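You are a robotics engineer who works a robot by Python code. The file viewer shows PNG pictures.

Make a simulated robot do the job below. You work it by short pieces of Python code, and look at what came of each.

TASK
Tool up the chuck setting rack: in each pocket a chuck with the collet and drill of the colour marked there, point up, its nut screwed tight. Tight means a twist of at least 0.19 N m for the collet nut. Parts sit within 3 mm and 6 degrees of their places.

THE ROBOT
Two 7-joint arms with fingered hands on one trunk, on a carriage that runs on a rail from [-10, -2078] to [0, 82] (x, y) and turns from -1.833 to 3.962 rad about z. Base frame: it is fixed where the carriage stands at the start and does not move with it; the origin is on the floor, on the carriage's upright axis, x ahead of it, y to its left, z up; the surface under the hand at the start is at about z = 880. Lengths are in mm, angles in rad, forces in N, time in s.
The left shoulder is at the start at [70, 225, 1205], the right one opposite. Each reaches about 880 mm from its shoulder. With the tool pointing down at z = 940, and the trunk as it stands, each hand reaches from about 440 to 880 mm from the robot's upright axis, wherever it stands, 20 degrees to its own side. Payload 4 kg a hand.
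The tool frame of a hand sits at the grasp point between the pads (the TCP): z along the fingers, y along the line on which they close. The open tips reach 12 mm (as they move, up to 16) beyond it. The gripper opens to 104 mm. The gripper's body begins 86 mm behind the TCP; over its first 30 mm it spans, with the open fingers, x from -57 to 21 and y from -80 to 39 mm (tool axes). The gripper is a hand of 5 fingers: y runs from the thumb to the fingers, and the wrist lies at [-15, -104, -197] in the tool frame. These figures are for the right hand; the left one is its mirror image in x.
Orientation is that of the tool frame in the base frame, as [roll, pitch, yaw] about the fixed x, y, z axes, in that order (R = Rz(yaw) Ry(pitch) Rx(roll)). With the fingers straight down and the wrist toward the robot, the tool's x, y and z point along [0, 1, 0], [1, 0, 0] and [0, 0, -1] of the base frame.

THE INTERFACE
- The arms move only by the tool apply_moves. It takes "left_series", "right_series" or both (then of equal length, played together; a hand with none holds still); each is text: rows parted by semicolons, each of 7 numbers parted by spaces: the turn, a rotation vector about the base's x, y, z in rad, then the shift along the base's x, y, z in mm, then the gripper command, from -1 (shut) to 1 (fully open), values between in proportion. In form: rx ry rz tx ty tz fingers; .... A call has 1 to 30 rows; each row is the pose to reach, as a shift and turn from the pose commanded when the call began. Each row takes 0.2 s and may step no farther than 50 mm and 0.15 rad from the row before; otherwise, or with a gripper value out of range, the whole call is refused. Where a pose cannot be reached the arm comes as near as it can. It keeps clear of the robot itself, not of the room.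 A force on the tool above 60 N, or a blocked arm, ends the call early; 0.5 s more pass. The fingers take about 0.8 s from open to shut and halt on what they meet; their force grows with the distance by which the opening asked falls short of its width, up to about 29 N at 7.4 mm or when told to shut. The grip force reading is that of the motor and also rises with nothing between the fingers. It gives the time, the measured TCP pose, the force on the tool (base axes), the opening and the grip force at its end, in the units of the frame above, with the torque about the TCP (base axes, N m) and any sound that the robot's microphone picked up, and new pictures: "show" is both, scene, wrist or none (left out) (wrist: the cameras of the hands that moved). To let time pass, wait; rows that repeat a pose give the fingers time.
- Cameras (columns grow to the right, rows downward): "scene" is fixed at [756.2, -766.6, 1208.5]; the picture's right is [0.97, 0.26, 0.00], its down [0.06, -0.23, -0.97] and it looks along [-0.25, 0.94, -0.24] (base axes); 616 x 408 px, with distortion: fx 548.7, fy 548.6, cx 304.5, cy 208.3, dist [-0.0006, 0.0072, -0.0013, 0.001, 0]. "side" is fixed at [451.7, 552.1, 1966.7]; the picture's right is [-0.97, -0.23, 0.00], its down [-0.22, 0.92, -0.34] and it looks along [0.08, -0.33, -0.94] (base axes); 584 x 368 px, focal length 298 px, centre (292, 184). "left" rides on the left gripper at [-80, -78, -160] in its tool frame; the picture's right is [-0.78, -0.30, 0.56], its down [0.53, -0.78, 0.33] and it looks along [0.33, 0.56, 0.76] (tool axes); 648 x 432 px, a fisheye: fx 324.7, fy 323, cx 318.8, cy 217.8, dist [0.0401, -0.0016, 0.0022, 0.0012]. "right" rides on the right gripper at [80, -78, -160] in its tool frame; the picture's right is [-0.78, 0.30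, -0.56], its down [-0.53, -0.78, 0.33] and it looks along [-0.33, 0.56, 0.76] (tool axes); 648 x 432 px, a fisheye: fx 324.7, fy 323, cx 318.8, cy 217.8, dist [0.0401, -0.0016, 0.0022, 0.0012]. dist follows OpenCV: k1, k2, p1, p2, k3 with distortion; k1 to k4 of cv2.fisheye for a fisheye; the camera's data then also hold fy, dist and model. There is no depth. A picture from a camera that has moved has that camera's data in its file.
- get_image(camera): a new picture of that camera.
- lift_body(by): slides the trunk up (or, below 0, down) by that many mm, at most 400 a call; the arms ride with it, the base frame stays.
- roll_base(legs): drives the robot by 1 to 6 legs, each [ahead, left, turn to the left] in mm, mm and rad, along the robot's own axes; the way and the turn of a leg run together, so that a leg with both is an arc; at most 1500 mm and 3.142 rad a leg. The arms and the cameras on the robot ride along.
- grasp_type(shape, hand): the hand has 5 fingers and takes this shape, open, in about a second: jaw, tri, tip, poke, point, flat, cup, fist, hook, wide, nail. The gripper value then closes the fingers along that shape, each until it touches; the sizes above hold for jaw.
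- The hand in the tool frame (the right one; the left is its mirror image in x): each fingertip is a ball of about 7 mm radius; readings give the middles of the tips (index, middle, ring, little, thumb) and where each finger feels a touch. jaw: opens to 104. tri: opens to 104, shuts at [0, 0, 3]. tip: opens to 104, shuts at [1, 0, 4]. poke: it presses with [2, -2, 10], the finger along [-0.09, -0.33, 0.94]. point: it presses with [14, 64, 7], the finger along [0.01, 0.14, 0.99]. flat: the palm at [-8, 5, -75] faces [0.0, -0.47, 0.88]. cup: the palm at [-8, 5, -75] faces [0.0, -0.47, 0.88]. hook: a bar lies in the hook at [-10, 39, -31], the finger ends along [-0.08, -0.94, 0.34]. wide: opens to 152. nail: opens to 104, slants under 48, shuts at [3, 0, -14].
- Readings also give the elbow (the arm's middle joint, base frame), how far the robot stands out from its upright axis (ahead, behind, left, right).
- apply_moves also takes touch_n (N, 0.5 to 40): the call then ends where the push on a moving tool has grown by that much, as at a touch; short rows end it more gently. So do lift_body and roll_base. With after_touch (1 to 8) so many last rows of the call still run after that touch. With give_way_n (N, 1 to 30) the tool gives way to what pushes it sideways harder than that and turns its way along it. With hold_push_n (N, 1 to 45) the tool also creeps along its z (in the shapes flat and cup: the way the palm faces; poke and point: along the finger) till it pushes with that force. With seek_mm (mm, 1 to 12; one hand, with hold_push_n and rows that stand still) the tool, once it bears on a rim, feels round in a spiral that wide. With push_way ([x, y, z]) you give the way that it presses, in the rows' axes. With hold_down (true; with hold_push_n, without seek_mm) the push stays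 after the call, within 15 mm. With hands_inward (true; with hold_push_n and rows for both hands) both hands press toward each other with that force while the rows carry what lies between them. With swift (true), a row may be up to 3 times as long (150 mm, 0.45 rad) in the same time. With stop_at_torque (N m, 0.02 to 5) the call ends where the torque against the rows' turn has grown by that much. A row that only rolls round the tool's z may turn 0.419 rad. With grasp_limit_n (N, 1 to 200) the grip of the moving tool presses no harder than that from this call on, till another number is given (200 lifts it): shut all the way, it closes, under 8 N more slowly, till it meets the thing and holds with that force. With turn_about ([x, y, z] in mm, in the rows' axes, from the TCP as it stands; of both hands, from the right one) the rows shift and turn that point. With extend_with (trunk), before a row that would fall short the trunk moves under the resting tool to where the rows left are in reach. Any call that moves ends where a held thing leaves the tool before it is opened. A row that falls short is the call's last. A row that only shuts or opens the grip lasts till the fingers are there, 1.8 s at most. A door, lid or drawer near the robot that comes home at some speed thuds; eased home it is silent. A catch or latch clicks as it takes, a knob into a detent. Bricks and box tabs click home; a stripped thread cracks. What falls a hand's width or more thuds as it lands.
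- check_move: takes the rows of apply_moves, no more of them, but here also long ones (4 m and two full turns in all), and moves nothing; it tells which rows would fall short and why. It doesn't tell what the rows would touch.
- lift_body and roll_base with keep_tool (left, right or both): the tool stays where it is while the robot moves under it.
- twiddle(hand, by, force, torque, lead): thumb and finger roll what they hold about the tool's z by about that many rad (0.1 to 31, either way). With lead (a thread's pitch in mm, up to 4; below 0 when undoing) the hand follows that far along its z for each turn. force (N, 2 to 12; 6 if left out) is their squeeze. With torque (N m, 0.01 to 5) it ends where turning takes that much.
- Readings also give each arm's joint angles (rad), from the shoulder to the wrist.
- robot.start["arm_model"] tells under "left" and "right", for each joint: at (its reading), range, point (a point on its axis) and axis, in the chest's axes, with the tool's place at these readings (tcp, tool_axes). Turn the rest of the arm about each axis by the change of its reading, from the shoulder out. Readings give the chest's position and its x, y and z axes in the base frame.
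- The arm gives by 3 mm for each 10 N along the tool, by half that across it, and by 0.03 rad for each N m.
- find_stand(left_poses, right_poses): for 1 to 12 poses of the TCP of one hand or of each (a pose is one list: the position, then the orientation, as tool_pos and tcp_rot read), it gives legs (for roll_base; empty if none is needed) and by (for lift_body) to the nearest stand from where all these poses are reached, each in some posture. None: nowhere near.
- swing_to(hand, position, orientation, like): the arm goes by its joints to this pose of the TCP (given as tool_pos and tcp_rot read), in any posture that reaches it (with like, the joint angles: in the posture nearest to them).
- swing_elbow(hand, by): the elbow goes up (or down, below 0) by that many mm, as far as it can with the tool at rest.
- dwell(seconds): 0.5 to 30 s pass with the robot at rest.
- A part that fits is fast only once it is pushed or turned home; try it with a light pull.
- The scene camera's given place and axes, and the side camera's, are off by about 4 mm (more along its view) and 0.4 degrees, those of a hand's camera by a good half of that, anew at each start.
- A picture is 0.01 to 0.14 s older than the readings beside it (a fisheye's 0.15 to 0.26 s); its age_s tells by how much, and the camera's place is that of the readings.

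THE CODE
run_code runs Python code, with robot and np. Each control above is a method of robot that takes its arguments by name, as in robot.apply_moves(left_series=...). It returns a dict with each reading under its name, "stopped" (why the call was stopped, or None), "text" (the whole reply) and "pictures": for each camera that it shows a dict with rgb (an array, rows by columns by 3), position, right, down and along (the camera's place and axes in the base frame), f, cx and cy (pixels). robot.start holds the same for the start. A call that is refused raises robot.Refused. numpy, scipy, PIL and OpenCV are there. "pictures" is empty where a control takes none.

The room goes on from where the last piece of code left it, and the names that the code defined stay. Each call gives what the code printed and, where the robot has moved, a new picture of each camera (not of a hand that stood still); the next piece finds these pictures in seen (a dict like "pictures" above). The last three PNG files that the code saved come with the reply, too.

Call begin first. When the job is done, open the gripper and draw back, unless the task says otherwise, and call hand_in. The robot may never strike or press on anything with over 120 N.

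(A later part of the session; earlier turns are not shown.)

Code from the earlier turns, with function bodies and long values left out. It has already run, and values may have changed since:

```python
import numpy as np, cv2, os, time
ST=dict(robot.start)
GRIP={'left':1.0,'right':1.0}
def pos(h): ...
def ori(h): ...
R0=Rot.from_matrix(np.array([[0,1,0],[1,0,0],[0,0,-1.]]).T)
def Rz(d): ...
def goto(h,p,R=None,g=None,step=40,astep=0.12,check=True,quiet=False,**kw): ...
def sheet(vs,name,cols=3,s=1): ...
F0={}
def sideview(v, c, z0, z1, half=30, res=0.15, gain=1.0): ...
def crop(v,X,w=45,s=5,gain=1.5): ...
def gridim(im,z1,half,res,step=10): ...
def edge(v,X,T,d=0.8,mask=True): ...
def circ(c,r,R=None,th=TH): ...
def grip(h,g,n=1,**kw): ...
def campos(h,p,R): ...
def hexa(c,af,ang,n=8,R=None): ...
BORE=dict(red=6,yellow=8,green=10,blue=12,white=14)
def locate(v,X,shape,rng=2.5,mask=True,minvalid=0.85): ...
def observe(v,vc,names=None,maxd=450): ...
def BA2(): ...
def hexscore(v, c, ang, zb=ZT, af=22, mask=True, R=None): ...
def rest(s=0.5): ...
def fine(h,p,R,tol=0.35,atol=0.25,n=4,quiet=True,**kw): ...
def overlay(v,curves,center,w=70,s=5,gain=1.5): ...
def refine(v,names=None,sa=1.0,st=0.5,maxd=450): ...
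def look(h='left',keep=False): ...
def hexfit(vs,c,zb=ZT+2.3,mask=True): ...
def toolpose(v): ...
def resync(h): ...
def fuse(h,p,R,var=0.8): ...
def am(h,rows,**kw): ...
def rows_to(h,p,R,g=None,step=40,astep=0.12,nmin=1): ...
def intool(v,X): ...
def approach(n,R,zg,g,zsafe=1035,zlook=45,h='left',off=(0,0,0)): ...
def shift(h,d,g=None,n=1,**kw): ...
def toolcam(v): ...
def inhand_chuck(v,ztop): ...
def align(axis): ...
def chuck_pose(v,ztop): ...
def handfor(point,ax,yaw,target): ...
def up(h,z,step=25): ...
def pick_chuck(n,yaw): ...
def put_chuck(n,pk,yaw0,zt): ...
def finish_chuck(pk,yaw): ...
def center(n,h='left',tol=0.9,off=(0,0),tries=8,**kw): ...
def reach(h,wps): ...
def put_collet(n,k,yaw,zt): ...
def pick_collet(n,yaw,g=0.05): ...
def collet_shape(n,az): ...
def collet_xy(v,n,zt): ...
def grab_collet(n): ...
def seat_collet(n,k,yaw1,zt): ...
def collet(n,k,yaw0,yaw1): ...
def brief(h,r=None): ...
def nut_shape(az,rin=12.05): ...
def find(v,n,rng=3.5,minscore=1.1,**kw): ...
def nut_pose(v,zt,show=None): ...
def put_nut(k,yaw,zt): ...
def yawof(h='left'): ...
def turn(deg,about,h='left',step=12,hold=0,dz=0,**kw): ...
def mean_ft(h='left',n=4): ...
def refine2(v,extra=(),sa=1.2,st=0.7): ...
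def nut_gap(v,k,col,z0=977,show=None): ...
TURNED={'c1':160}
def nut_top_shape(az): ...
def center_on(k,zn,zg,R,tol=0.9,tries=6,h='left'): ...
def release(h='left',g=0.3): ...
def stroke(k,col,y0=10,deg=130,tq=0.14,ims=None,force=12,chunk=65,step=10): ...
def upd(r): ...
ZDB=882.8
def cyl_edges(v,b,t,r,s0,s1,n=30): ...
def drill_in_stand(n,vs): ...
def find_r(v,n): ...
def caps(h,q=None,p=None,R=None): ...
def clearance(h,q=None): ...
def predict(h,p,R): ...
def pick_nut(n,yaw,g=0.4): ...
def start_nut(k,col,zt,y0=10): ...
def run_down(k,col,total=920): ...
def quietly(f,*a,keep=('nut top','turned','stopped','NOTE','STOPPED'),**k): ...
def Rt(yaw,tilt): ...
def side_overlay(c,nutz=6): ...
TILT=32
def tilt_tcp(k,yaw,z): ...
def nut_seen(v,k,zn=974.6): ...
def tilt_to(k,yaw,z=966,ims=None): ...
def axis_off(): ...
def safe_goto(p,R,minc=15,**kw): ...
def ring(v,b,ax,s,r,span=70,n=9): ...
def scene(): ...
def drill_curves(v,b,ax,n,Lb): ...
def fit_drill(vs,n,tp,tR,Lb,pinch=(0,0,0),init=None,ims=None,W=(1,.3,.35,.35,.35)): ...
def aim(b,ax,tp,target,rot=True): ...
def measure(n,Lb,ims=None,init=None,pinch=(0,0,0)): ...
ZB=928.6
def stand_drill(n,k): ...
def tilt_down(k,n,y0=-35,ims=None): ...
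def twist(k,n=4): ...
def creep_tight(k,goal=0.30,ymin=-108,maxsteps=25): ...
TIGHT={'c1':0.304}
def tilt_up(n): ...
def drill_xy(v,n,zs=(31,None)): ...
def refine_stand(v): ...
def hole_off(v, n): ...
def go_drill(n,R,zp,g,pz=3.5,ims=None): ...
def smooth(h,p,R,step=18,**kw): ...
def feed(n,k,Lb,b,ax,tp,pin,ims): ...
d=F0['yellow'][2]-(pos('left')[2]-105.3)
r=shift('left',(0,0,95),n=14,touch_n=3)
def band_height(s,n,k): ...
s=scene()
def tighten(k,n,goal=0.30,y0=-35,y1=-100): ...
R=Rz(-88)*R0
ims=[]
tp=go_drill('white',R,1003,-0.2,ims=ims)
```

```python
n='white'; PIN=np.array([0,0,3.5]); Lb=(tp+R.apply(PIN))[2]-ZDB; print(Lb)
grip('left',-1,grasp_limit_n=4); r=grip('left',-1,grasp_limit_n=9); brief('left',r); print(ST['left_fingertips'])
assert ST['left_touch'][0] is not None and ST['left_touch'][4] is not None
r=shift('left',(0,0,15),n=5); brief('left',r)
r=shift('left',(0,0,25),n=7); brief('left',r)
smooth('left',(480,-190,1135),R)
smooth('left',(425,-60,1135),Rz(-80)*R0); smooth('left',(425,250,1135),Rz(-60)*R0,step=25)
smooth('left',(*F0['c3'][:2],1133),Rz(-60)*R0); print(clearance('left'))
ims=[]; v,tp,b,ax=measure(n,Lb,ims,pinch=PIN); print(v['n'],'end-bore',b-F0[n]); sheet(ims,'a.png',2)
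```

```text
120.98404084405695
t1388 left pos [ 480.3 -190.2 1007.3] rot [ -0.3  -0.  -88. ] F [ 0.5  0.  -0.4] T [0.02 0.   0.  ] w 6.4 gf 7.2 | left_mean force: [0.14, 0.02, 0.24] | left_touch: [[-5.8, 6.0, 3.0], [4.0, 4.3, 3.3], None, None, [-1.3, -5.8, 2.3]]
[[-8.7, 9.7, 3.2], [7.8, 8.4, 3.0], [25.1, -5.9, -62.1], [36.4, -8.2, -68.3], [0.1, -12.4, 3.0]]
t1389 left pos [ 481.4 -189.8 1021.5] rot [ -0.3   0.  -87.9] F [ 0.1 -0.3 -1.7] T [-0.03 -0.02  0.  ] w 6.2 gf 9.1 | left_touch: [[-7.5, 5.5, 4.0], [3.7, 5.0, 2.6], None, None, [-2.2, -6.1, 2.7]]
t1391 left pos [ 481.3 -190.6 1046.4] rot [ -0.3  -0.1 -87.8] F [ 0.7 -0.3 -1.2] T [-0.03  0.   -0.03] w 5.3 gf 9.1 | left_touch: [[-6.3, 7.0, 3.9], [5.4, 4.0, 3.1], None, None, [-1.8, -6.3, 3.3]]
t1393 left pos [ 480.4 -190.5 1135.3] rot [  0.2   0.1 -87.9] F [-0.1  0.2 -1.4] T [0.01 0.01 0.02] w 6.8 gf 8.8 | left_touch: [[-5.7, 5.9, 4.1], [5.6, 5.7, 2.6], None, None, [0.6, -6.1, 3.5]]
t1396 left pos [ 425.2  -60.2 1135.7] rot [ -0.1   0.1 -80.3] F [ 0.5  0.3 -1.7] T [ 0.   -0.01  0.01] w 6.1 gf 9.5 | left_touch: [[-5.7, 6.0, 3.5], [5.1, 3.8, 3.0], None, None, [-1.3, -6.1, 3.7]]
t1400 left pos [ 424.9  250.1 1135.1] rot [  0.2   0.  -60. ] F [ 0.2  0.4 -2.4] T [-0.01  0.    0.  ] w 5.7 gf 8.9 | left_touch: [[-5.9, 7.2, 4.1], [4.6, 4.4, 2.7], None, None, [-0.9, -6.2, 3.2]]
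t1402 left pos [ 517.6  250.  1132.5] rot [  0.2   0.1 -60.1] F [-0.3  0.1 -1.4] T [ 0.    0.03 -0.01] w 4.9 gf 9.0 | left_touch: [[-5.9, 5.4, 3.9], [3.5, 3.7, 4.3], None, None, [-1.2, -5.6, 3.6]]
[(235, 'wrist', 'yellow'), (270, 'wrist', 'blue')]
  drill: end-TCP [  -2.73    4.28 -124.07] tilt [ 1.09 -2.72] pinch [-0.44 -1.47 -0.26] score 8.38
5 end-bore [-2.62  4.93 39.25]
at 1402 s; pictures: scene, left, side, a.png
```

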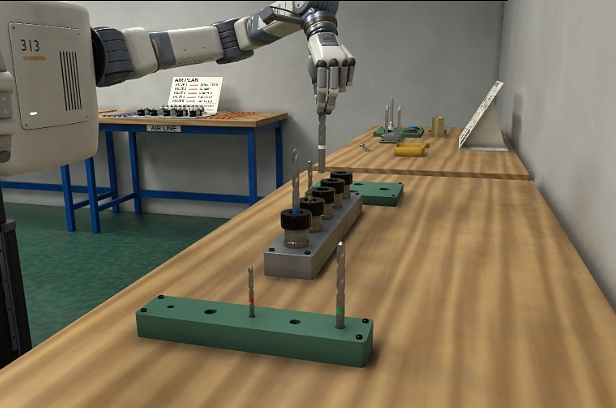

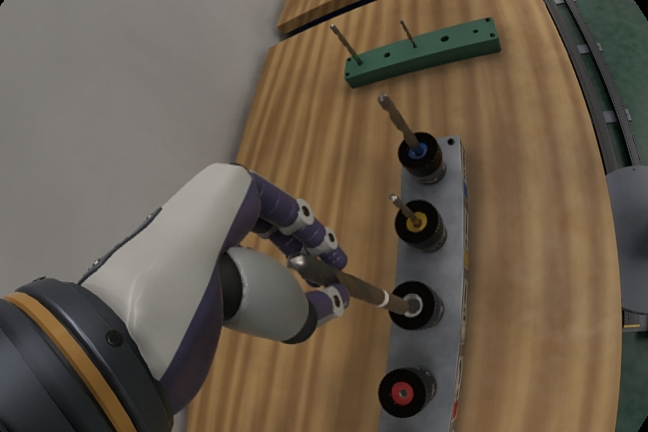

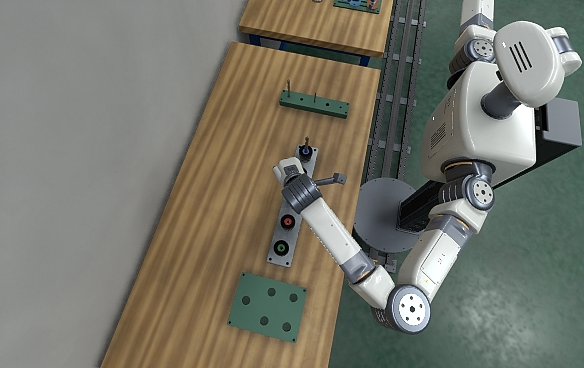

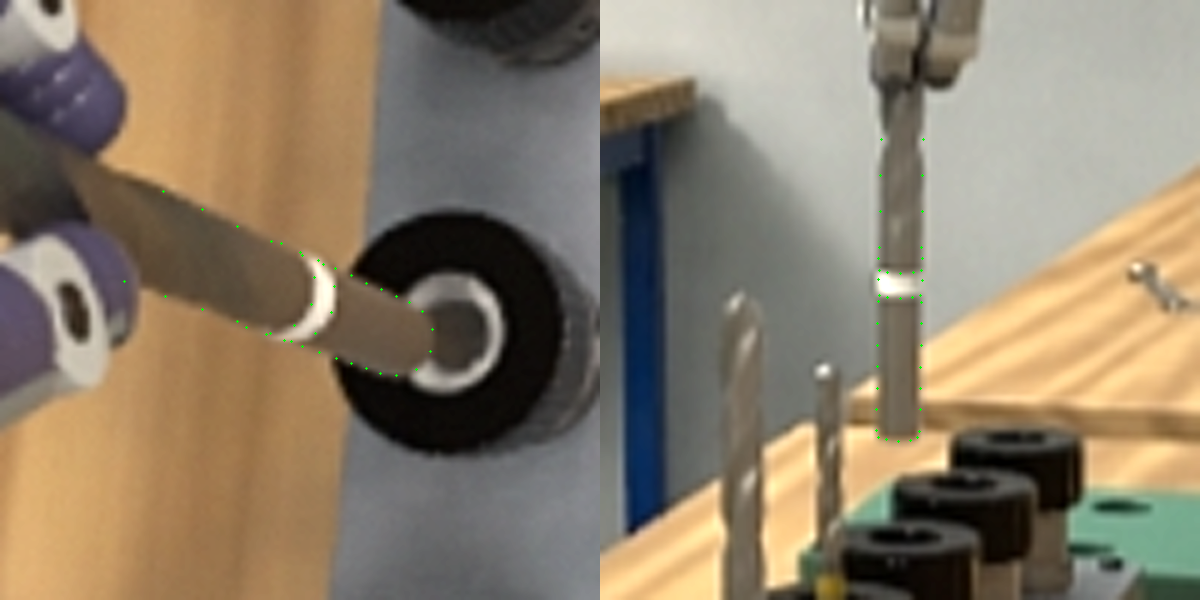

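```python
def feed(n,k,Lb,b,ax,tp,pin,ims,tn=2.5):
    for i in range(3):
        p,R=aim(b,ax,tp,F0[n]+[0,0,11],rot=np.degrees(np.hypot(*ax[:2]))>0.8); goto('left',p,R,step=8,check=False,quiet=True)
        v,tp,b,ax=measure(n,Lb,ims if i==0 else None,pinch=pin); ns=nut_seen(v,k,974.6)[0]
        print(v['n'],'end-bore',b-F0[n],'nut off',None if ns is None else ns[0][:2]-F0[k][:2])
        if np.linalg.norm((b-F0[n])[:2])<2.0 and np.degrees(np.hypot(*ax[:2]))<1.5: break
    L=tp[2]-b[2]; bt=b-tp
    p,R=aim(b,ax,tp,F0[n]+[0,0,-12],rot=False); r=goto('left',p,R,step=2,touch_n=tn,check=False); print('depth',F0[n][2]-(pos('left')[2]-L))
    if r['stopped']: raise RuntimeError('touch at the mouth')
    v2=refine(look()); ims.append(crop(v2,F0[n]+[0,0,10],40,7.5,1.6))
    # the band must not have moved in the hand camera
    def bandpx(u,b_):
        o=np.array([(x,y) for x in np.arange(-6,6.1,.5) for y in np.arange(-6,6.1,.5)]); cs=drill_curves(u,b_,ax,n,Lb)[3:]
        s_=[sum(edge(u,c[0]+[x,y,0],c[1],d=.7,mask=False).mean() for c in cs) for x,y in o]; return o[int(np.argmax(s_))]
    mv=bandpx(v2,toolpose(v2)[0]+bt); print('band moved',mv)
    if np.linalg.norm(mv)>3: raise RuntimeError('drill moved in the hand')
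    r=shift('left',(0,0,-32),n=14,touch_n=tn); brief('left',r); d=F0[n][2]-(pos('left')[2]-L); print('depth',d)
    return d
ims=[]
try: d=feed('white','c3',Lb,b,ax,tp,PIN,ims,tn=3.5)
finally: sheet(ims,'a.png',3)
```

```text
drill: end-TCP [   1.     -3.07 -123.8 ] tilt [0.12 1.54] pinch [ 1.19  0.33 -0.64] score 8.29
5 end-bore [-0.51 -2.1  10.15] nut off [0.14 0.14]
  drill: end-TCP [  -3.97    3.07 -125.62] tilt [ 2.05 -1.4 ] pinch [0.33 0.16 1.26] score 8.37
5 end-bore [-4.    1.77 10.66] nut off [-0.24  0.19]
  drill: end-TCP [   2.59    0.33 -125.14] tilt [-1.14  0.09] pinch [-0.03  0.67  0.69] score 8.09
5 end-bore [ 1.45 -0.44 12.31] nut off [0.02 0.25]
t1408 left pos [ 515.8  249.8 1093.4] rot [  1.7  -4.  -60. ] F [-0.6  0.2  0.3] T [ 0.02  0.   -0.02] w 4.7 gf 9.2 STOPPED: stopped in row 9 (left hand): the force on the tool changed by as much as was asked; the commanded pose now li | left_touch: [[-6.0, 6.7, 3.8], [3.2, 4.0, 3.6], None, None, [-2.0, -6.1, 2.8]]
depth 0.6543254613148974
Traceback (most recent call last):
  File "code82", line 21, in <module>
    try: d=feed('white','c3',Lb,b,ax,tp,PIN,ims,tn=3.5)
           ~~~~^^^^^^^^^^^^^^^^^^^^^^^^^^^^^^^^^^^^^^^^
  File "code82", line 10, in feed
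    if r['stopped']: raise RuntimeError('touch at the mouth')
                     ^^^^^^^^^^^^^^^^^^^^^^^^^^^^^^^^^^^^^^^^
RuntimeError: touch at the mouth
at 1408 s; pictures: scene, left, side, a.png
```

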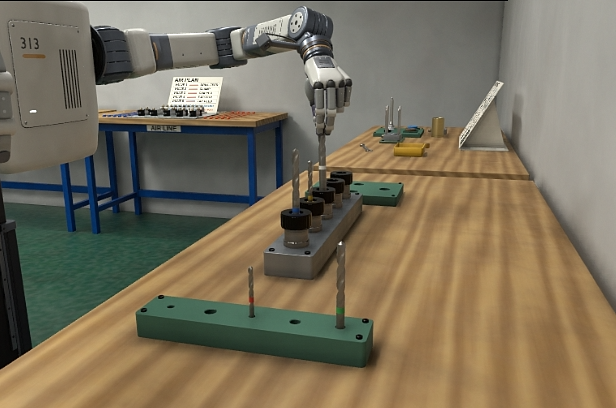

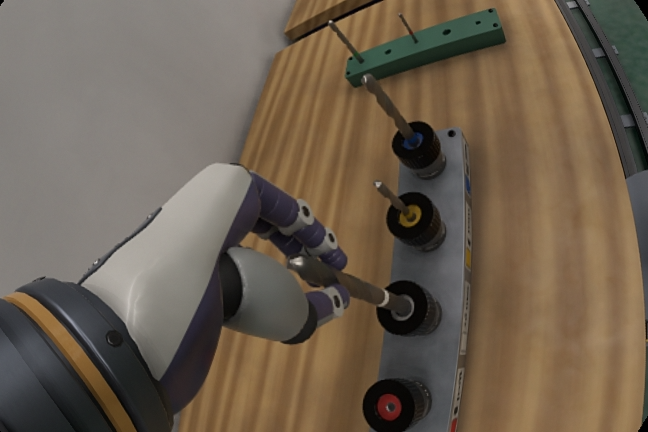

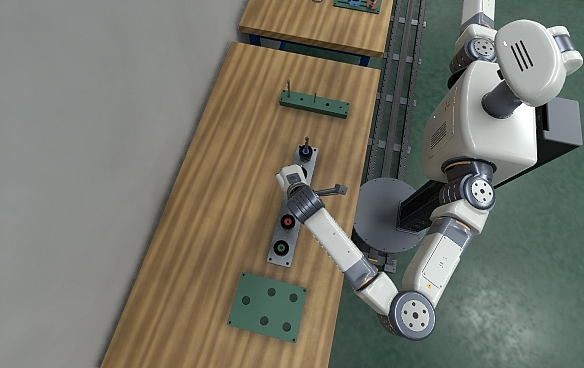

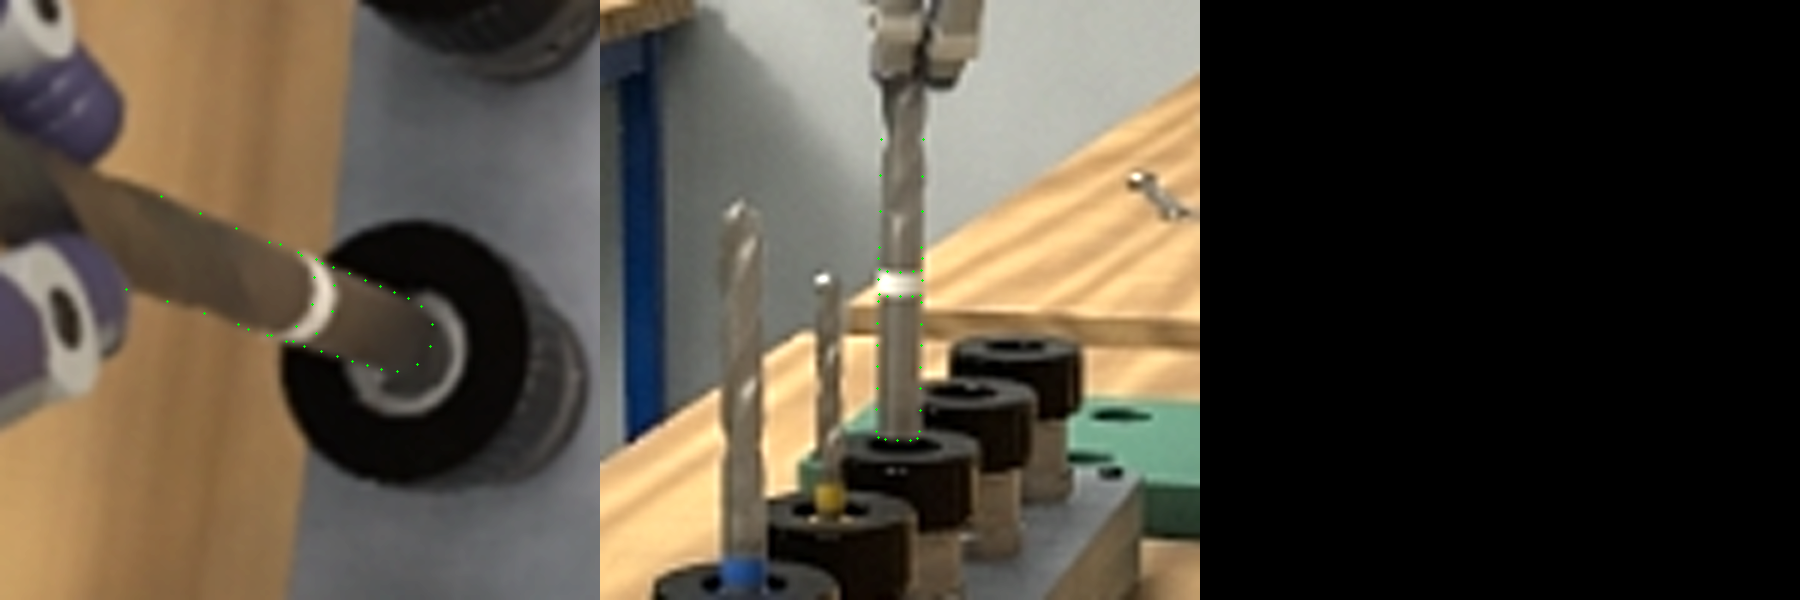

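```python
ims=[]; v=refine(look()); s=scene(); tp,tR=toolpose(v); resync('left')
b,ax=fit_drill([v,s],n,tp,tR,Lb,ims=ims,pinch=PIN); print(b-F0[n]); brief('left')
v=refine(look()); s=scene(); tp,tR=toolpose(v)
b,ax=fit_drill([v,s],n,tp,tR,Lb,pinch=PIN); print(b-F0[n])
sheet(ims+[crop(v,F0[n],30,10,2.0)],'a.png',3)
```

```text
drill: end-TCP [   4.18   -1.73 -124.93] tilt [-1.84  0.82] pinch [0.06 0.18 0.53] score 7.72
[ 2.3  -2.   -0.34]
t1409 left pos [ 515.7  249.7 1093.5] rot [  1.7  -4.  -60. ] F [-1.6  0.6  0.1] T [ 0.   -0.01 -0.04] w 4.7 gf 8.4
  drill: end-TCP [   4.61   -1.79 -124.72] tilt [-2.13  0.75] pinch [-0.11 -0.03  0.35] score 7.67
[ 2.65 -1.92 -0.26]
at 1410 s; pictures: scene, side, a.png
```

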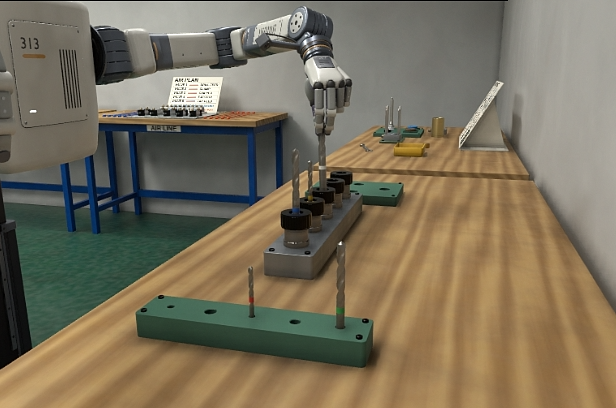

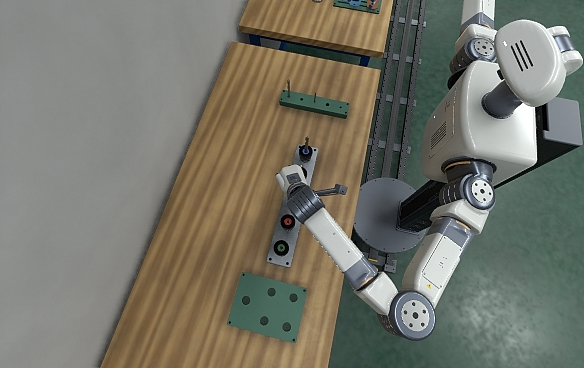

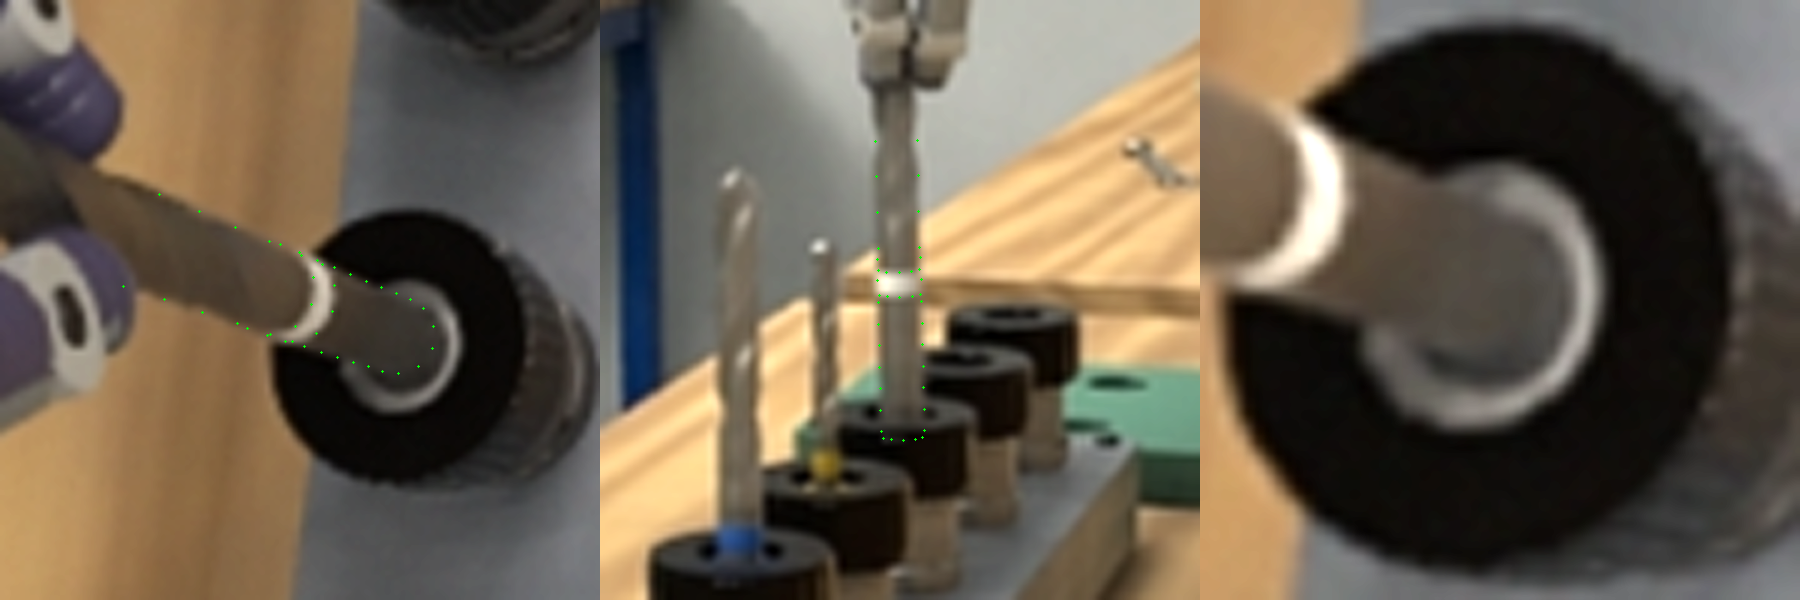

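```python
def hover_in(n,Lb,b,ax,tp,pin,tn,tries=8):
    """from just over the collet: centre the end, then dip; returns True once it is in"""
    for i in range(tries):
        e=F0[n]+[0,0,2.0]-b; off=np.linalg.norm(e[:2])
        if off<1.3 and b[2]-F0[n][2]<4:
            L=tp[2]-b[2]; dz=b[2]-F0[n][2]+9
            r=shift('left',(e[0]*0.5,e[1]*0.5,-dz),n=int(dz/1.5)+1,touch_n=tn); d=F0[n][2]-(pos('left')[2]-L); print('  dip: depth %.1f'%d,bool(r['stopped']))
            if not r['stopped']: return True,L
            if d>4: return True,L
            resync('left')
        else:
            if b[2]-F0[n][2]<0.8: shift('left',(0,0,2.0)); e[2]-=2
            shift('left',e*[0.75,0.75,0.8])
        v=refine(look()); s=scene(); tp,tR=toolpose(v); b,ax=fit_drill([v,s],n,tp,tR,Lb,pinch=pin); print('  end-bore',b-F0[n])
    return False,None
ok,L=hover_in(n,Lb,b,ax,tp,PIN,3.5); print(ok); brief('left')
v=refine(look()); s=scene(); sheet([crop(v,F0[n],30,10,2.0),crop(s,F0[n]+[0,0,50],50,6,1.4)],'a.png',2)
```

```text
drill: end-TCP [   2.38   -4.24 -122.35] tilt [-1.2   1.94] pinch [-0.31 -0.06 -2.03] score 7.91
  end-bore [-1.09 -3.59  1.63]
  drill: end-TCP [   1.3    -6.07 -124.34] tilt [-0.82  2.4 ] pinch [-0.65 -0.85 -0.02] score 8.21
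  end-bore [-1.2  -1.98  2.27]
  drill: end-TCP [   2.91   -6.09 -122.82] tilt [-1.27  2.59] pinch [ 0.06 -0.53 -1.5 ] score 8.00
  end-bore [-0.09 -0.5   1.71]
  dip: depth 7.6 False
True
t1415 left pos [ 514.9  255.6 1084.1] rot [  1.7  -4.  -60.2] F [ 0.1  0.  -1.1] T [0.01 0.   0.01] w 4.7 gf 9.1
at 1416 s; pictures: scene, left, side, a.png
```

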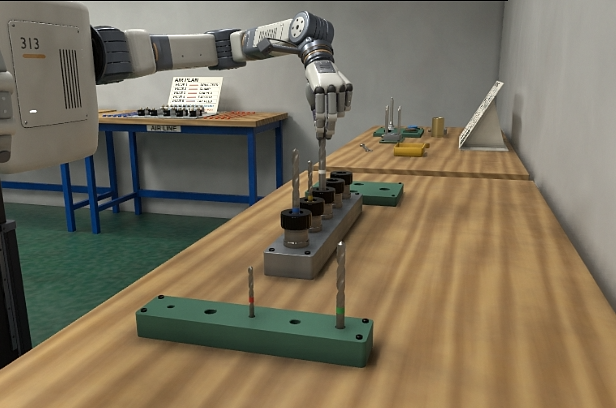

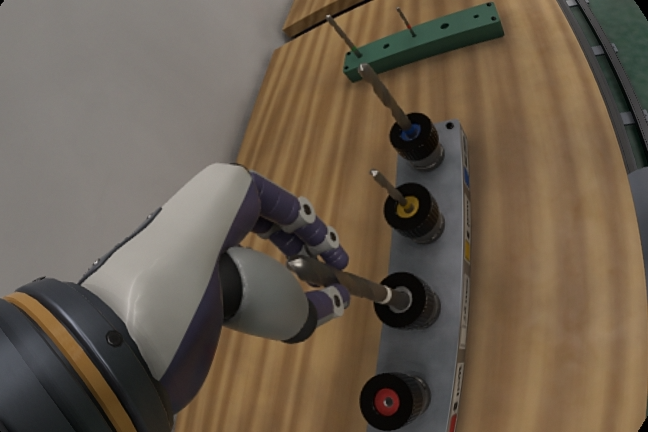

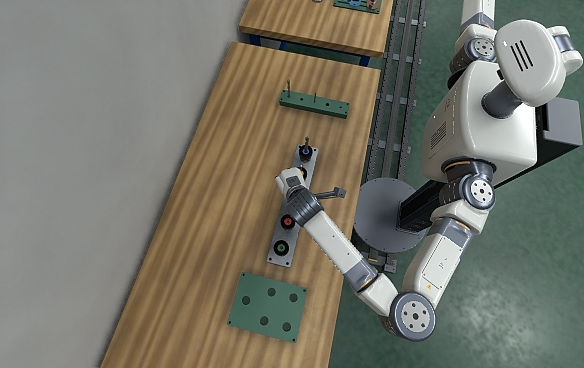

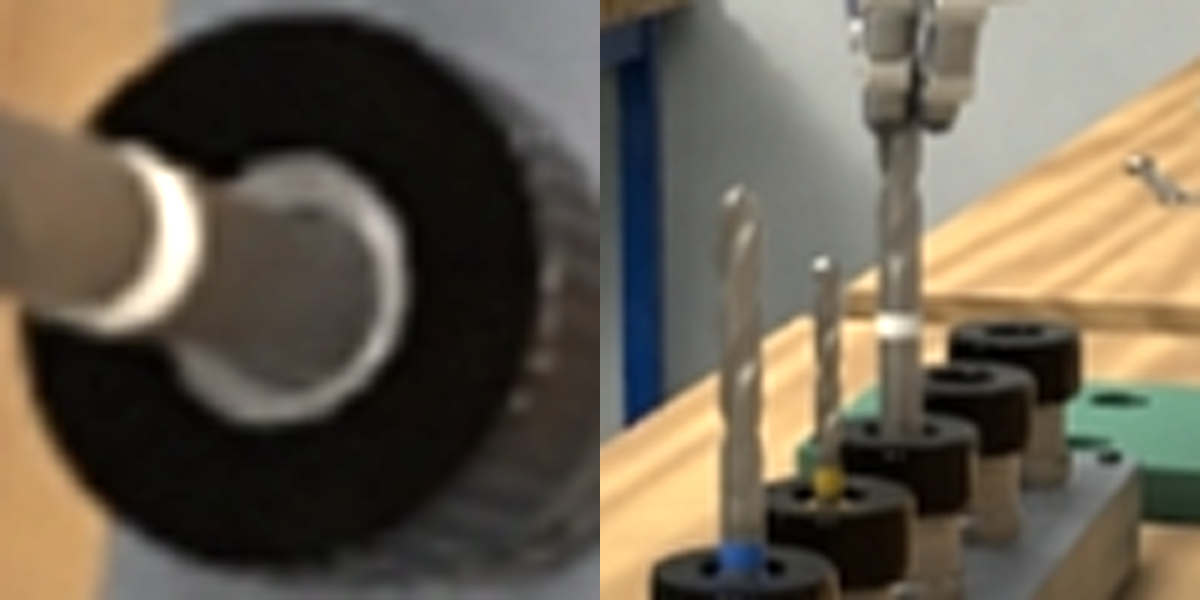

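```python
def finish_drill(n,k,L,g,tn,pin):
    resync('left'); P=pos('left')+ori('left').apply(pin); end=np.array([*F0[k][:2],pos('left')[2]-L]); Q=align(P-end)
    if Q.magnitude()>0.012: goto('left',end+Q.apply(pos('left')-end)+[0,0,-3],Q*ori('left'),step=1.5,astep=0.015,check=False,touch_n=tn)
    d=F0[n][2]-(pos('left')[2]-L)
    r=shift('left',(0,0,-(45-d)),n=15,touch_n=tn); brief('left',r); d=F0[n][2]-(pos('left')[2]-L); print('depth',d)
    assert d>36
    release(g=g); stand_drill(n,k)
    r=shift('left',(0,0,1135-pos('left')[2]),n=16,touch_n=3); brief('left',r); assert not r['stopped']
    s=scene(); print('band',band_height(s,n,k))
finish_drill('white','c3',L,-0.2,3.5,PIN)
```

```text
t1417 left pos [ 518.4  250.6 1081.7] rot [  2.1  -1.2 -60.1] F [-0.3 -1.  -1.1] T [0.01 0.01 0.  ] w 3.9 gf 9.2 | left_touch: [[-6.0, 6.7, 3.5], [4.8, 5.1, 4.1], None, None, [-1.0, -5.9, 2.9]]
t1421 left pos [ 517.3  250.6 1052.5] rot [  2.1  -1.2 -60.1] F [ 0.2 -0.1 -0.4] T [0.01 0.02 0.  ] w 3.8 gf 8.8 STOPPED: stopped in row 15 (left hand): the force on the tool changed by as much as was asked; the commanded pose now l | left_touch: [[-6.0, 6.1, 5.1], [4.3, 3.9, 3.0], None, None, [-0.6, -7.2, 3.7]]
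depth 39.23501201547322
t1426 left pos [ 517.5  249.8 1135.8] rot [  2.1  -1.2 -60.1] F [-0.8  0.  -0.2] T [ 0.    0.   -0.04] w 41.2 gf 0.0
band (0.0, np.float32(2.0401368))
at 1427 s; pictures: scene, left, side
```

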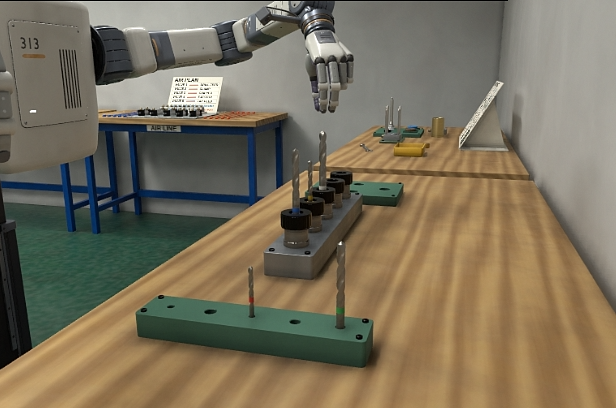

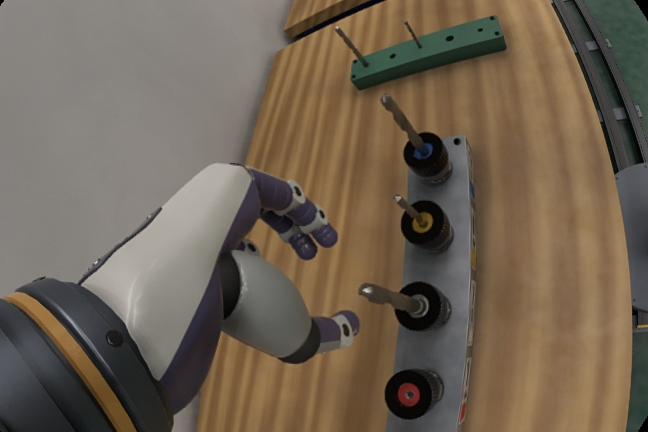

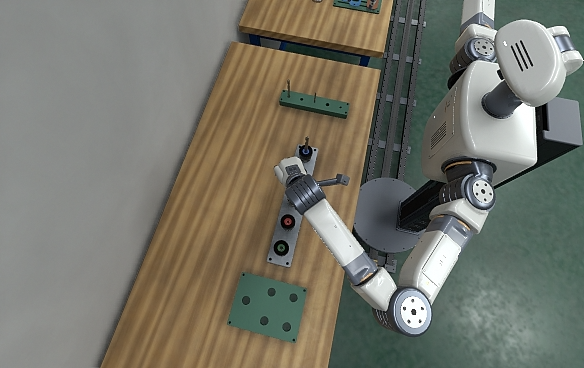

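```python
print(tighten('c3','white'))
```

```text
clearance predicted (150, 'wrist', 'white') now (150, 'wrist', 'white')
t1436 left pos [518.4 251.1 965.3] rot [-32.1  -0.2 -35.2] F [-0.7 -0.6  0.2] T [ 0.02 -0.01 -0.02] w 65.0 gf 0.0
   clearance predicted (65, 'wrist', 'white') now (65, 'wrist', 'white')
  off [0.75 0.68] 1.53  off [-0.55 -0.36] 1.53
t1440 left pos [518.8 251.3 966. ] rot [-32.1  -0.3 -35.2] F [-0.8 -0.9 -0.8] T [-0.01 -0.01  0.03] w 41.5 gf 15.7 | left_mean force: [-0.04, -0.79, 0.12] | left_touch: [[-7.4, 24.5, 3.0], [8.1, 22.0, 3.7], None, None, [0.1, -24.6, 3.0]]
t1446 left pos [518.9 249.8 966.9] rot [-31.7  -0.1 -99.6] F [ 0.4 -3.3  0. ] T [-0.05 -0.05  0.02] w 40.4 gf 16.6 | left_touch: [[-6.1, 24.1, 3.0], [8.6, 23.4, 3.7], None, None, [0.8, -25.1, 3.5]]
(65, 'wrist', 'white')
turned 974
  off [ 1.99 -0.71] 1.53  off [-1.96 -0.71] 1.55  off [-0.3   0.48] 1.54
t1456 left pos [518.1 250.1 967.1] rot [-32.2   0.  -35.5] F [-0.4  0.  -0.4] T [-0.01 -0.01 -0.03] w 40.3 gf 15.7 | left_mean force: [0.49, -0.52, 0.24] | left_touch: [[-6.6, 22.8, 2.3], [8.6, 21.1, 3.5], None, None, [-0.3, -26.8, 3.1]]
t1463 left pos [518.  248.1 966.2] rot [-32.1   0.2 -99.7] F [-3.6 -1.9 -0.5] T [-0.03 -0.01  0.04] w 39.0 gf 15.8 | left_touch: [[-6.9, 23.5, 3.0], [7.5, 22.9, 4.3], None, None, [-0.4, -25.0, 3.3]]
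(64, 'wrist', 'white')
turned 1038
  off [0.94 0.36] 1.53  off [0.98 0.28] 1.54
t1471 left pos [519.  251.3 964.6] rot [-32.   -0.2 -34.9] F [ 1.4 -1.2 -0.5] T [0.02 0.02 0.05] w 41.8 gf 15.6 | left_mean force: [1.39, -0.65, -0.31] | left_touch: [[-9.2, 23.6, 3.7], [7.2, 22.7, 4.8], None, None, [0.5, -25.4, 3.0]]
t1474 left pos [521.3 249.4 965.1] rot [-31.7  -0.3 -62.3] F [ 0.3 -0.7 -0.3] T [0.06 0.   0.05] w 41.0 gf 16.4 STOPPED: stopped in row 10 (left hand): the torque grew by the amount asked; the commanded pose is now the measured one | left_touch: [[-9.1, 23.1, 4.0], [6.4, 23.7, 4.7], None, None, [-0.2, -26.1, 2.8]]
(65, 'wrist', 'white')
   yaw -63.9 twist 0.156 F [ 0.42 -2.15 -0.08] 
   yaw -65.1 twist 0.176 F [-0.25 -1.54  0.21] 
   yaw -66.8 twist 0.210 F [ 0.11 -1.2   0.05] 
   yaw -67.5 twist 0.206 F [ 0.26 -1.06  0.02] 
   yaw -68.7 twist 0.241 F [ 0.17 -1.03  0.1 ] 
   yaw -69.6 twist 0.237 F [-0.3  -0.57  0.07] 
   yaw -70.5 twist 0.247 F [-0.32 -0.67 -0.13] 
   yaw -71.7 twist 0.265 F [ 0.6  -3.07  0.02] 
   yaw -72.8 twist 0.265 F [-0.24 -1.29  0.1 ] 
   yaw -73.4 twist 0.289 F [ 0.08 -0.87 -0.2 ] 
   yaw -74.5 twist 0.293 F [-0.08 -0.98 -0.11] 
   yaw -75.5 twist 0.304 F [-0.59 -0.8  -0.01] 
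turned 1079
True
at 1504 s; pictures: scene, left, side
```

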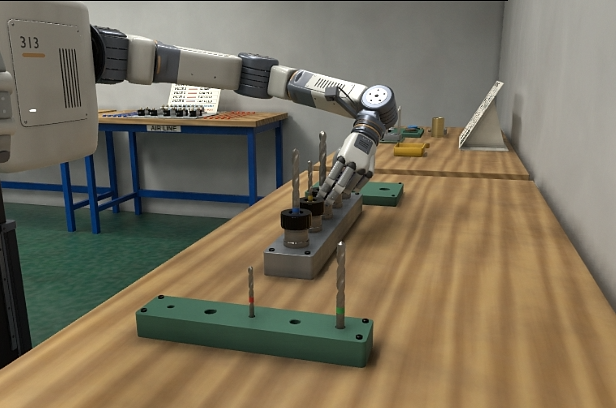

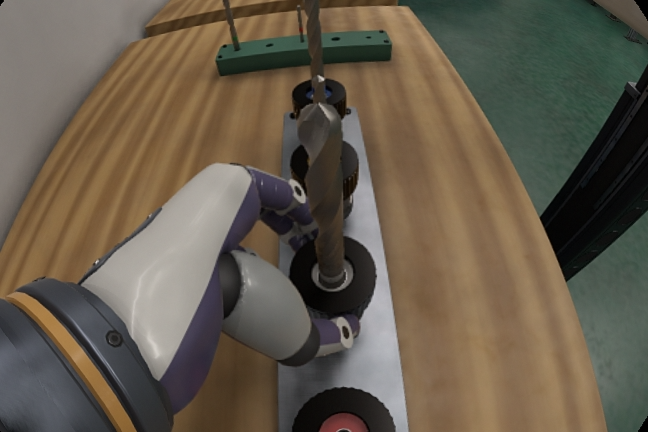

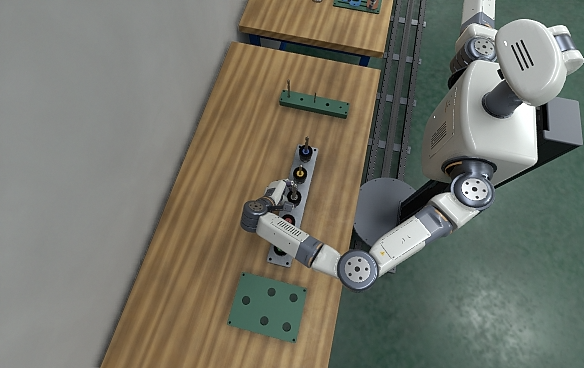

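```python
tilt_up('white')
safe_goto((517,250,1160),Rz(-80)*R0,quiet=True)
upd(robot.grasp_type(shape='tip',hand='left')); GRIP['left']=1.0; grip('left',-0.45)
R=Rt(-90,-20)
safe_goto((535,-80,1160),R,quiet=True)
ims=[]; tp=go_drill('red',R,962,-0.45,ims=ims); sheet(ims,'a.png',2); brief('left'); print(ST['left_fingertips'])
```

```text
t1513 left pos [ 519.   250.3 1128.3] rot [-32.   -0.1 -75.9] F [ 0.6 -0.5  0.2] T [ 0.   -0.01 -0.02] w 67.0 gf 0.0
   clearance predicted (149, 'wrist', 'white') now (179, 'wrist', 'white')
   clearance predicted (166, 'wrist', 'white') now (186, 'wrist', 'blue')
   clearance predicted (174, 'fore', 'blue') now (175, 'fore', 'blue')
   clearance predicted (94, 'fore', 'blue') now (96, 'fore', 'blue')
n 2 hand off [-0.84 -0.26  1.1 ]
   clearance predicted (68, 'fore', 'blue') now (68, 'fore', 'blue')
  n 2 err [-0.36  0.9   0.32] drill side [-0. -0.] 1.22 hole (array([ 0.4 , -0.75,  0.  ]), np.float64(1.531717300415039))
t1530 left pos [ 533.4 -191.   964.7] rot [ 19.9   0.  -90.2] F [ 0.4 -0.1  0.2] T [ 0.01 -0.01  0.03] w 28.1 gf 0.1
[[-0.3, 20.2, 3.9], [9.0, -4.4, -47.5], [24.6, -7.6, -54.7], [37.4, -7.9, -61.4], [0.6, -21.5, 3.3]]
at 1530 s; pictures: scene, left, side, a.png
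```

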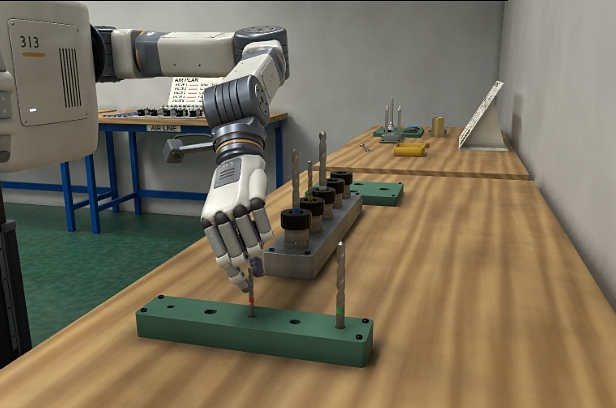

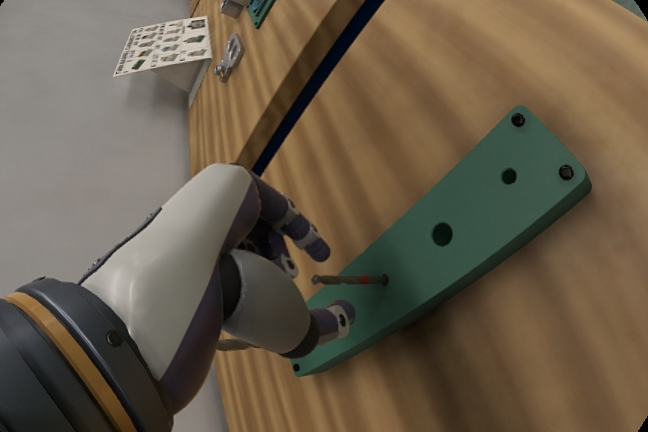

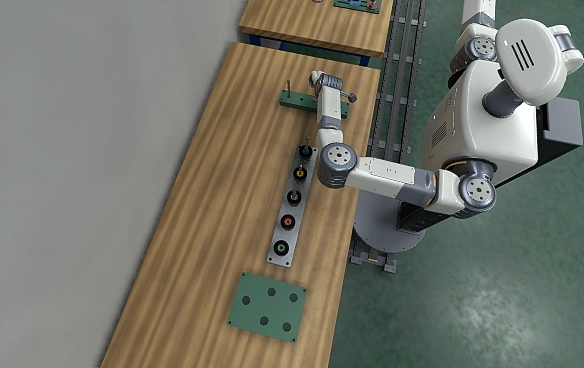

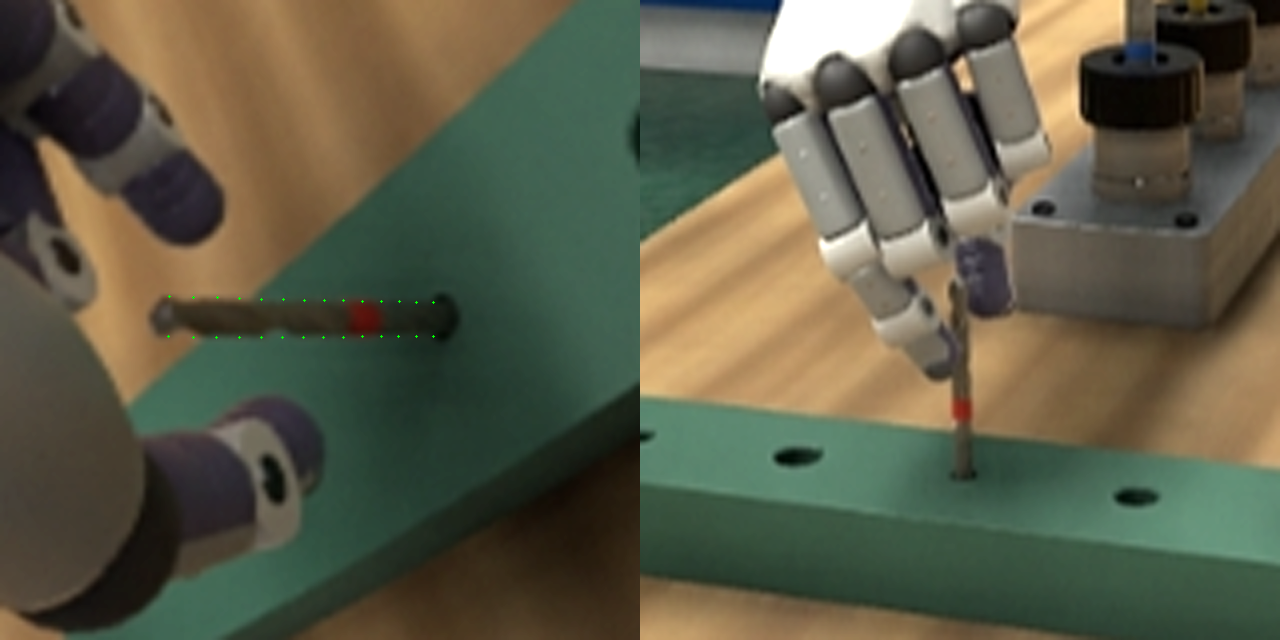

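```python
n='red'; Lb=(tp+R.apply([0,0,3.5]))[2]-ZDB; print(Lb)
r=grip('left',-0.75,grasp_limit_n=3)
r=grip('left',-1,grasp_limit_n=3); brief('left',r)
r=grip('left',-1,grasp_limit_n=4); brief('left',r); print(ST['left_fingertips'])
v1=look()
r=shift('left',(0,0,14),n=5); brief('left',r); print(ST['left_fingertips'])
v2=look(); s=scene()
sheet([crop(u,u['raw']['tp']+[0,0,-20],60,5,1.6) for u in(v1,v2)]+[crop(s,pos('left')+[0,0,-20],60,5,1.3)],'a.png',3)
```

```text
78.87548925578722
t1533 left pos [ 533.4 -191.   964.8] rot [ 19.9   0.  -90.2] F [0.1 0.1 0.5] T [ 0.03 -0.03 -0.03] w 1.9 gf 3.1 | left_mean force: [-0.06, -0.29, -0.11] | left_touch: [[-1.9, 3.2, 4.6], None, None, None, [-1.0, -3.0, 1.8]]
t1533 left pos [ 533.4 -191.   964.8] rot [ 19.9   0.  -90.2] F [-0.1  0.   0.2] T [0.01 0.   0.04] w 1.9 gf 3.3 | left_mean force: [0.02, -0.15, 0.15] | left_touch: [[-1.6, 3.6, 4.1], None, None, None, [-0.5, -2.7, 1.9]]
[[-1.6, 8.4, 4.2], [9.0, -2.8, -51.5], [25.0, -5.5, -60.3], [35.8, -6.7, -65.6], [0.4, -8.6, 3.0]]
t1535 left pos [ 535.5 -190.5  979.5] rot [ 19.9   0.1 -89.5] F [0.2 0.7 0. ] T [-0.02 -0.04  0.02] w 2.8 gf 3.8 | left_touch: [[-2.3, 3.4, 3.8], None, None, None, [-2.2, -2.5, 1.8]]
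[[-1.6, 8.4, 4.2], [7.9, -2.2, -53.5], [25.3, -6.5, -62.4], [36.8, -6.9, -66.5], [-0.4, -7.9, 2.9]]
at 1535 s; pictures: scene, left, side, a.png
```

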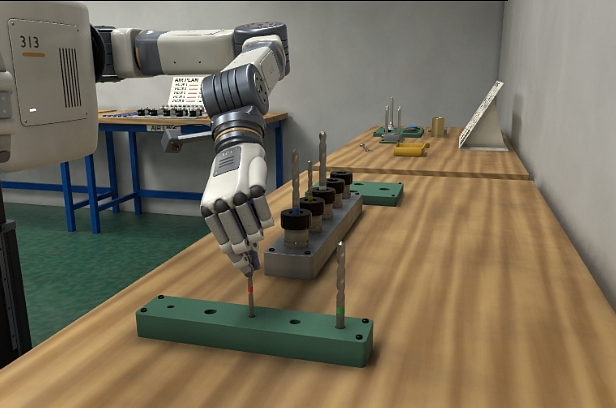

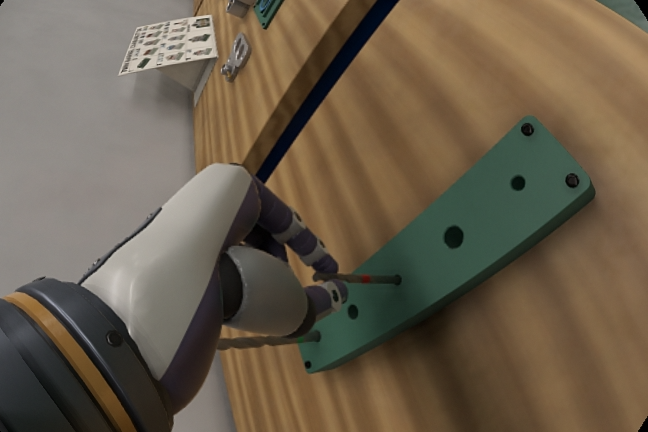

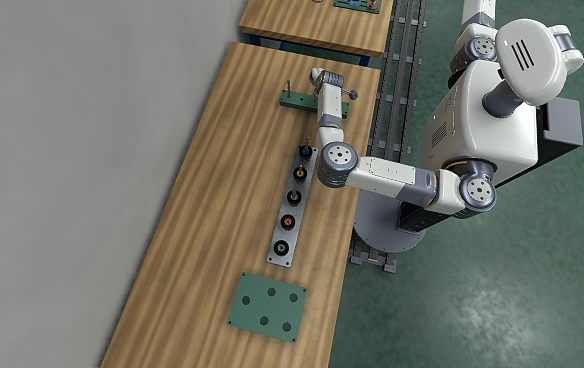

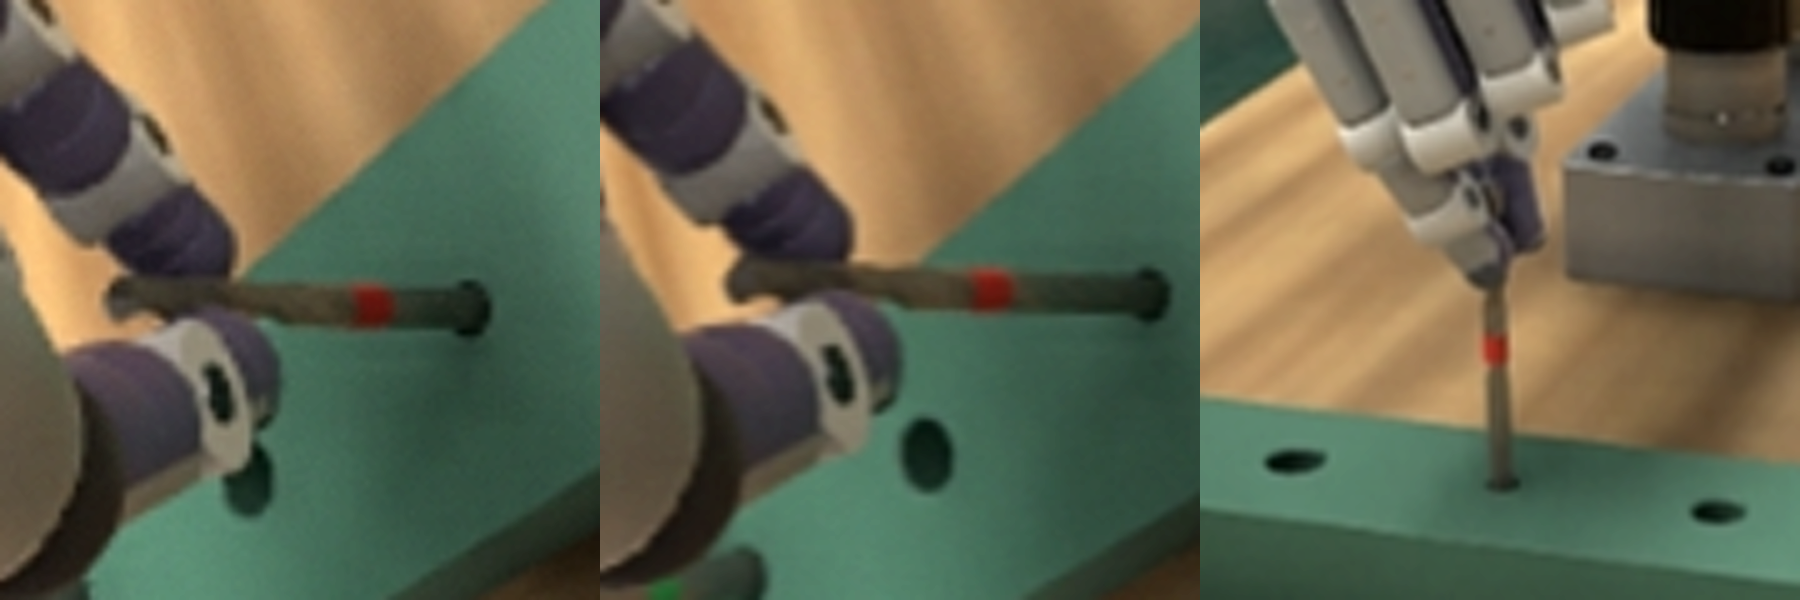

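```python
PIN=np.array([-2.0,0,3.3])
shift('left',(0,0,22),n=6)
smooth('left',(535,-190,1125),R,step=22)
smooth('left',(435,-40,1125),R,step=22); print(predict('left',(435,340,1125),R)); smooth('left',(435,340,1125),R,step=25)
smooth('left',(F0['c4'][0],F0['c4'][1],1125),R); smooth('left',(F0['c4'][0],F0['c4'][1],1085),R); print(clearance('left'))
ims=[]; v,tp,b,ax=measure(n,Lb,ims,pinch=PIN); print(v['n'],'end-bore',b-F0[n]); sheet(ims,'a.png',2)
```

```text
t1541 left pos [ 536.1 -190.6 1126. ] rot [ 19.9   0.1 -89.7] F [ 0.6  0.1 -0.3] T [-0.01 -0.01  0.02] w 1.1 gf 3.6 | left_touch: [[-1.8, 3.5, 4.1], None, None, None, [-1.5, -2.4, 3.1]]
t1543 left pos [ 436.   -39.  1125.6] rot [ 20.   -0.1 -90.1] F [-0.1  0.   0. ] T [-0.01  0.01  0.04] w 1.1 gf 4.6 | left_touch: [[-2.0, 2.9, 3.9], None, None, None, [-2.1, -2.2, 3.3]]
(164, 'wrist', 'white')
t1548 left pos [ 435.1  339.4 1125.5] rot [ 20.   -0.1 -90.1] F [-0.6 -0.6 -0.4] T [ 0.01  0.   -0.02] w 1.3 gf 4.4 | left_touch: [[-1.3, 2.6, 4.1], None, None, None, [-1.8, -2.6, 2.9]]
t1550 left pos [ 518.6  339.7 1123.5] rot [ 19.9  -0.  -90.1] F [-0.1 -1.1 -0.9] T [0.01 0.03 0.  ] w 1.3 gf 3.5 | left_touch: [[-2.4, 3.4, 4.2], None, None, None, [-2.0, -1.1, 3.5]]
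t1551 left pos [ 516.   340.2 1085.2] rot [ 20.    0.  -90.1] F [ 0.6 -0.1  0.2] T [0.03 0.01 0.02] w 0.0 gf 4.5 | left_touch: [[-2.0, 4.1, 4.2], None, None, None, [-2.3, -1.8, 3.8]]
[(166, 'wrist', 'white'), (213, 'fore', 'white')]
  drill: end-TCP [  1.81   6.34 -82.88] tilt [-1.34 -5.92] pinch [ 0.7  -1.88  0.66] score 7.85
4 end-bore [ 0.21  7.39 33.63]
at 1552 s; pictures: scene, left, side, a.png
```

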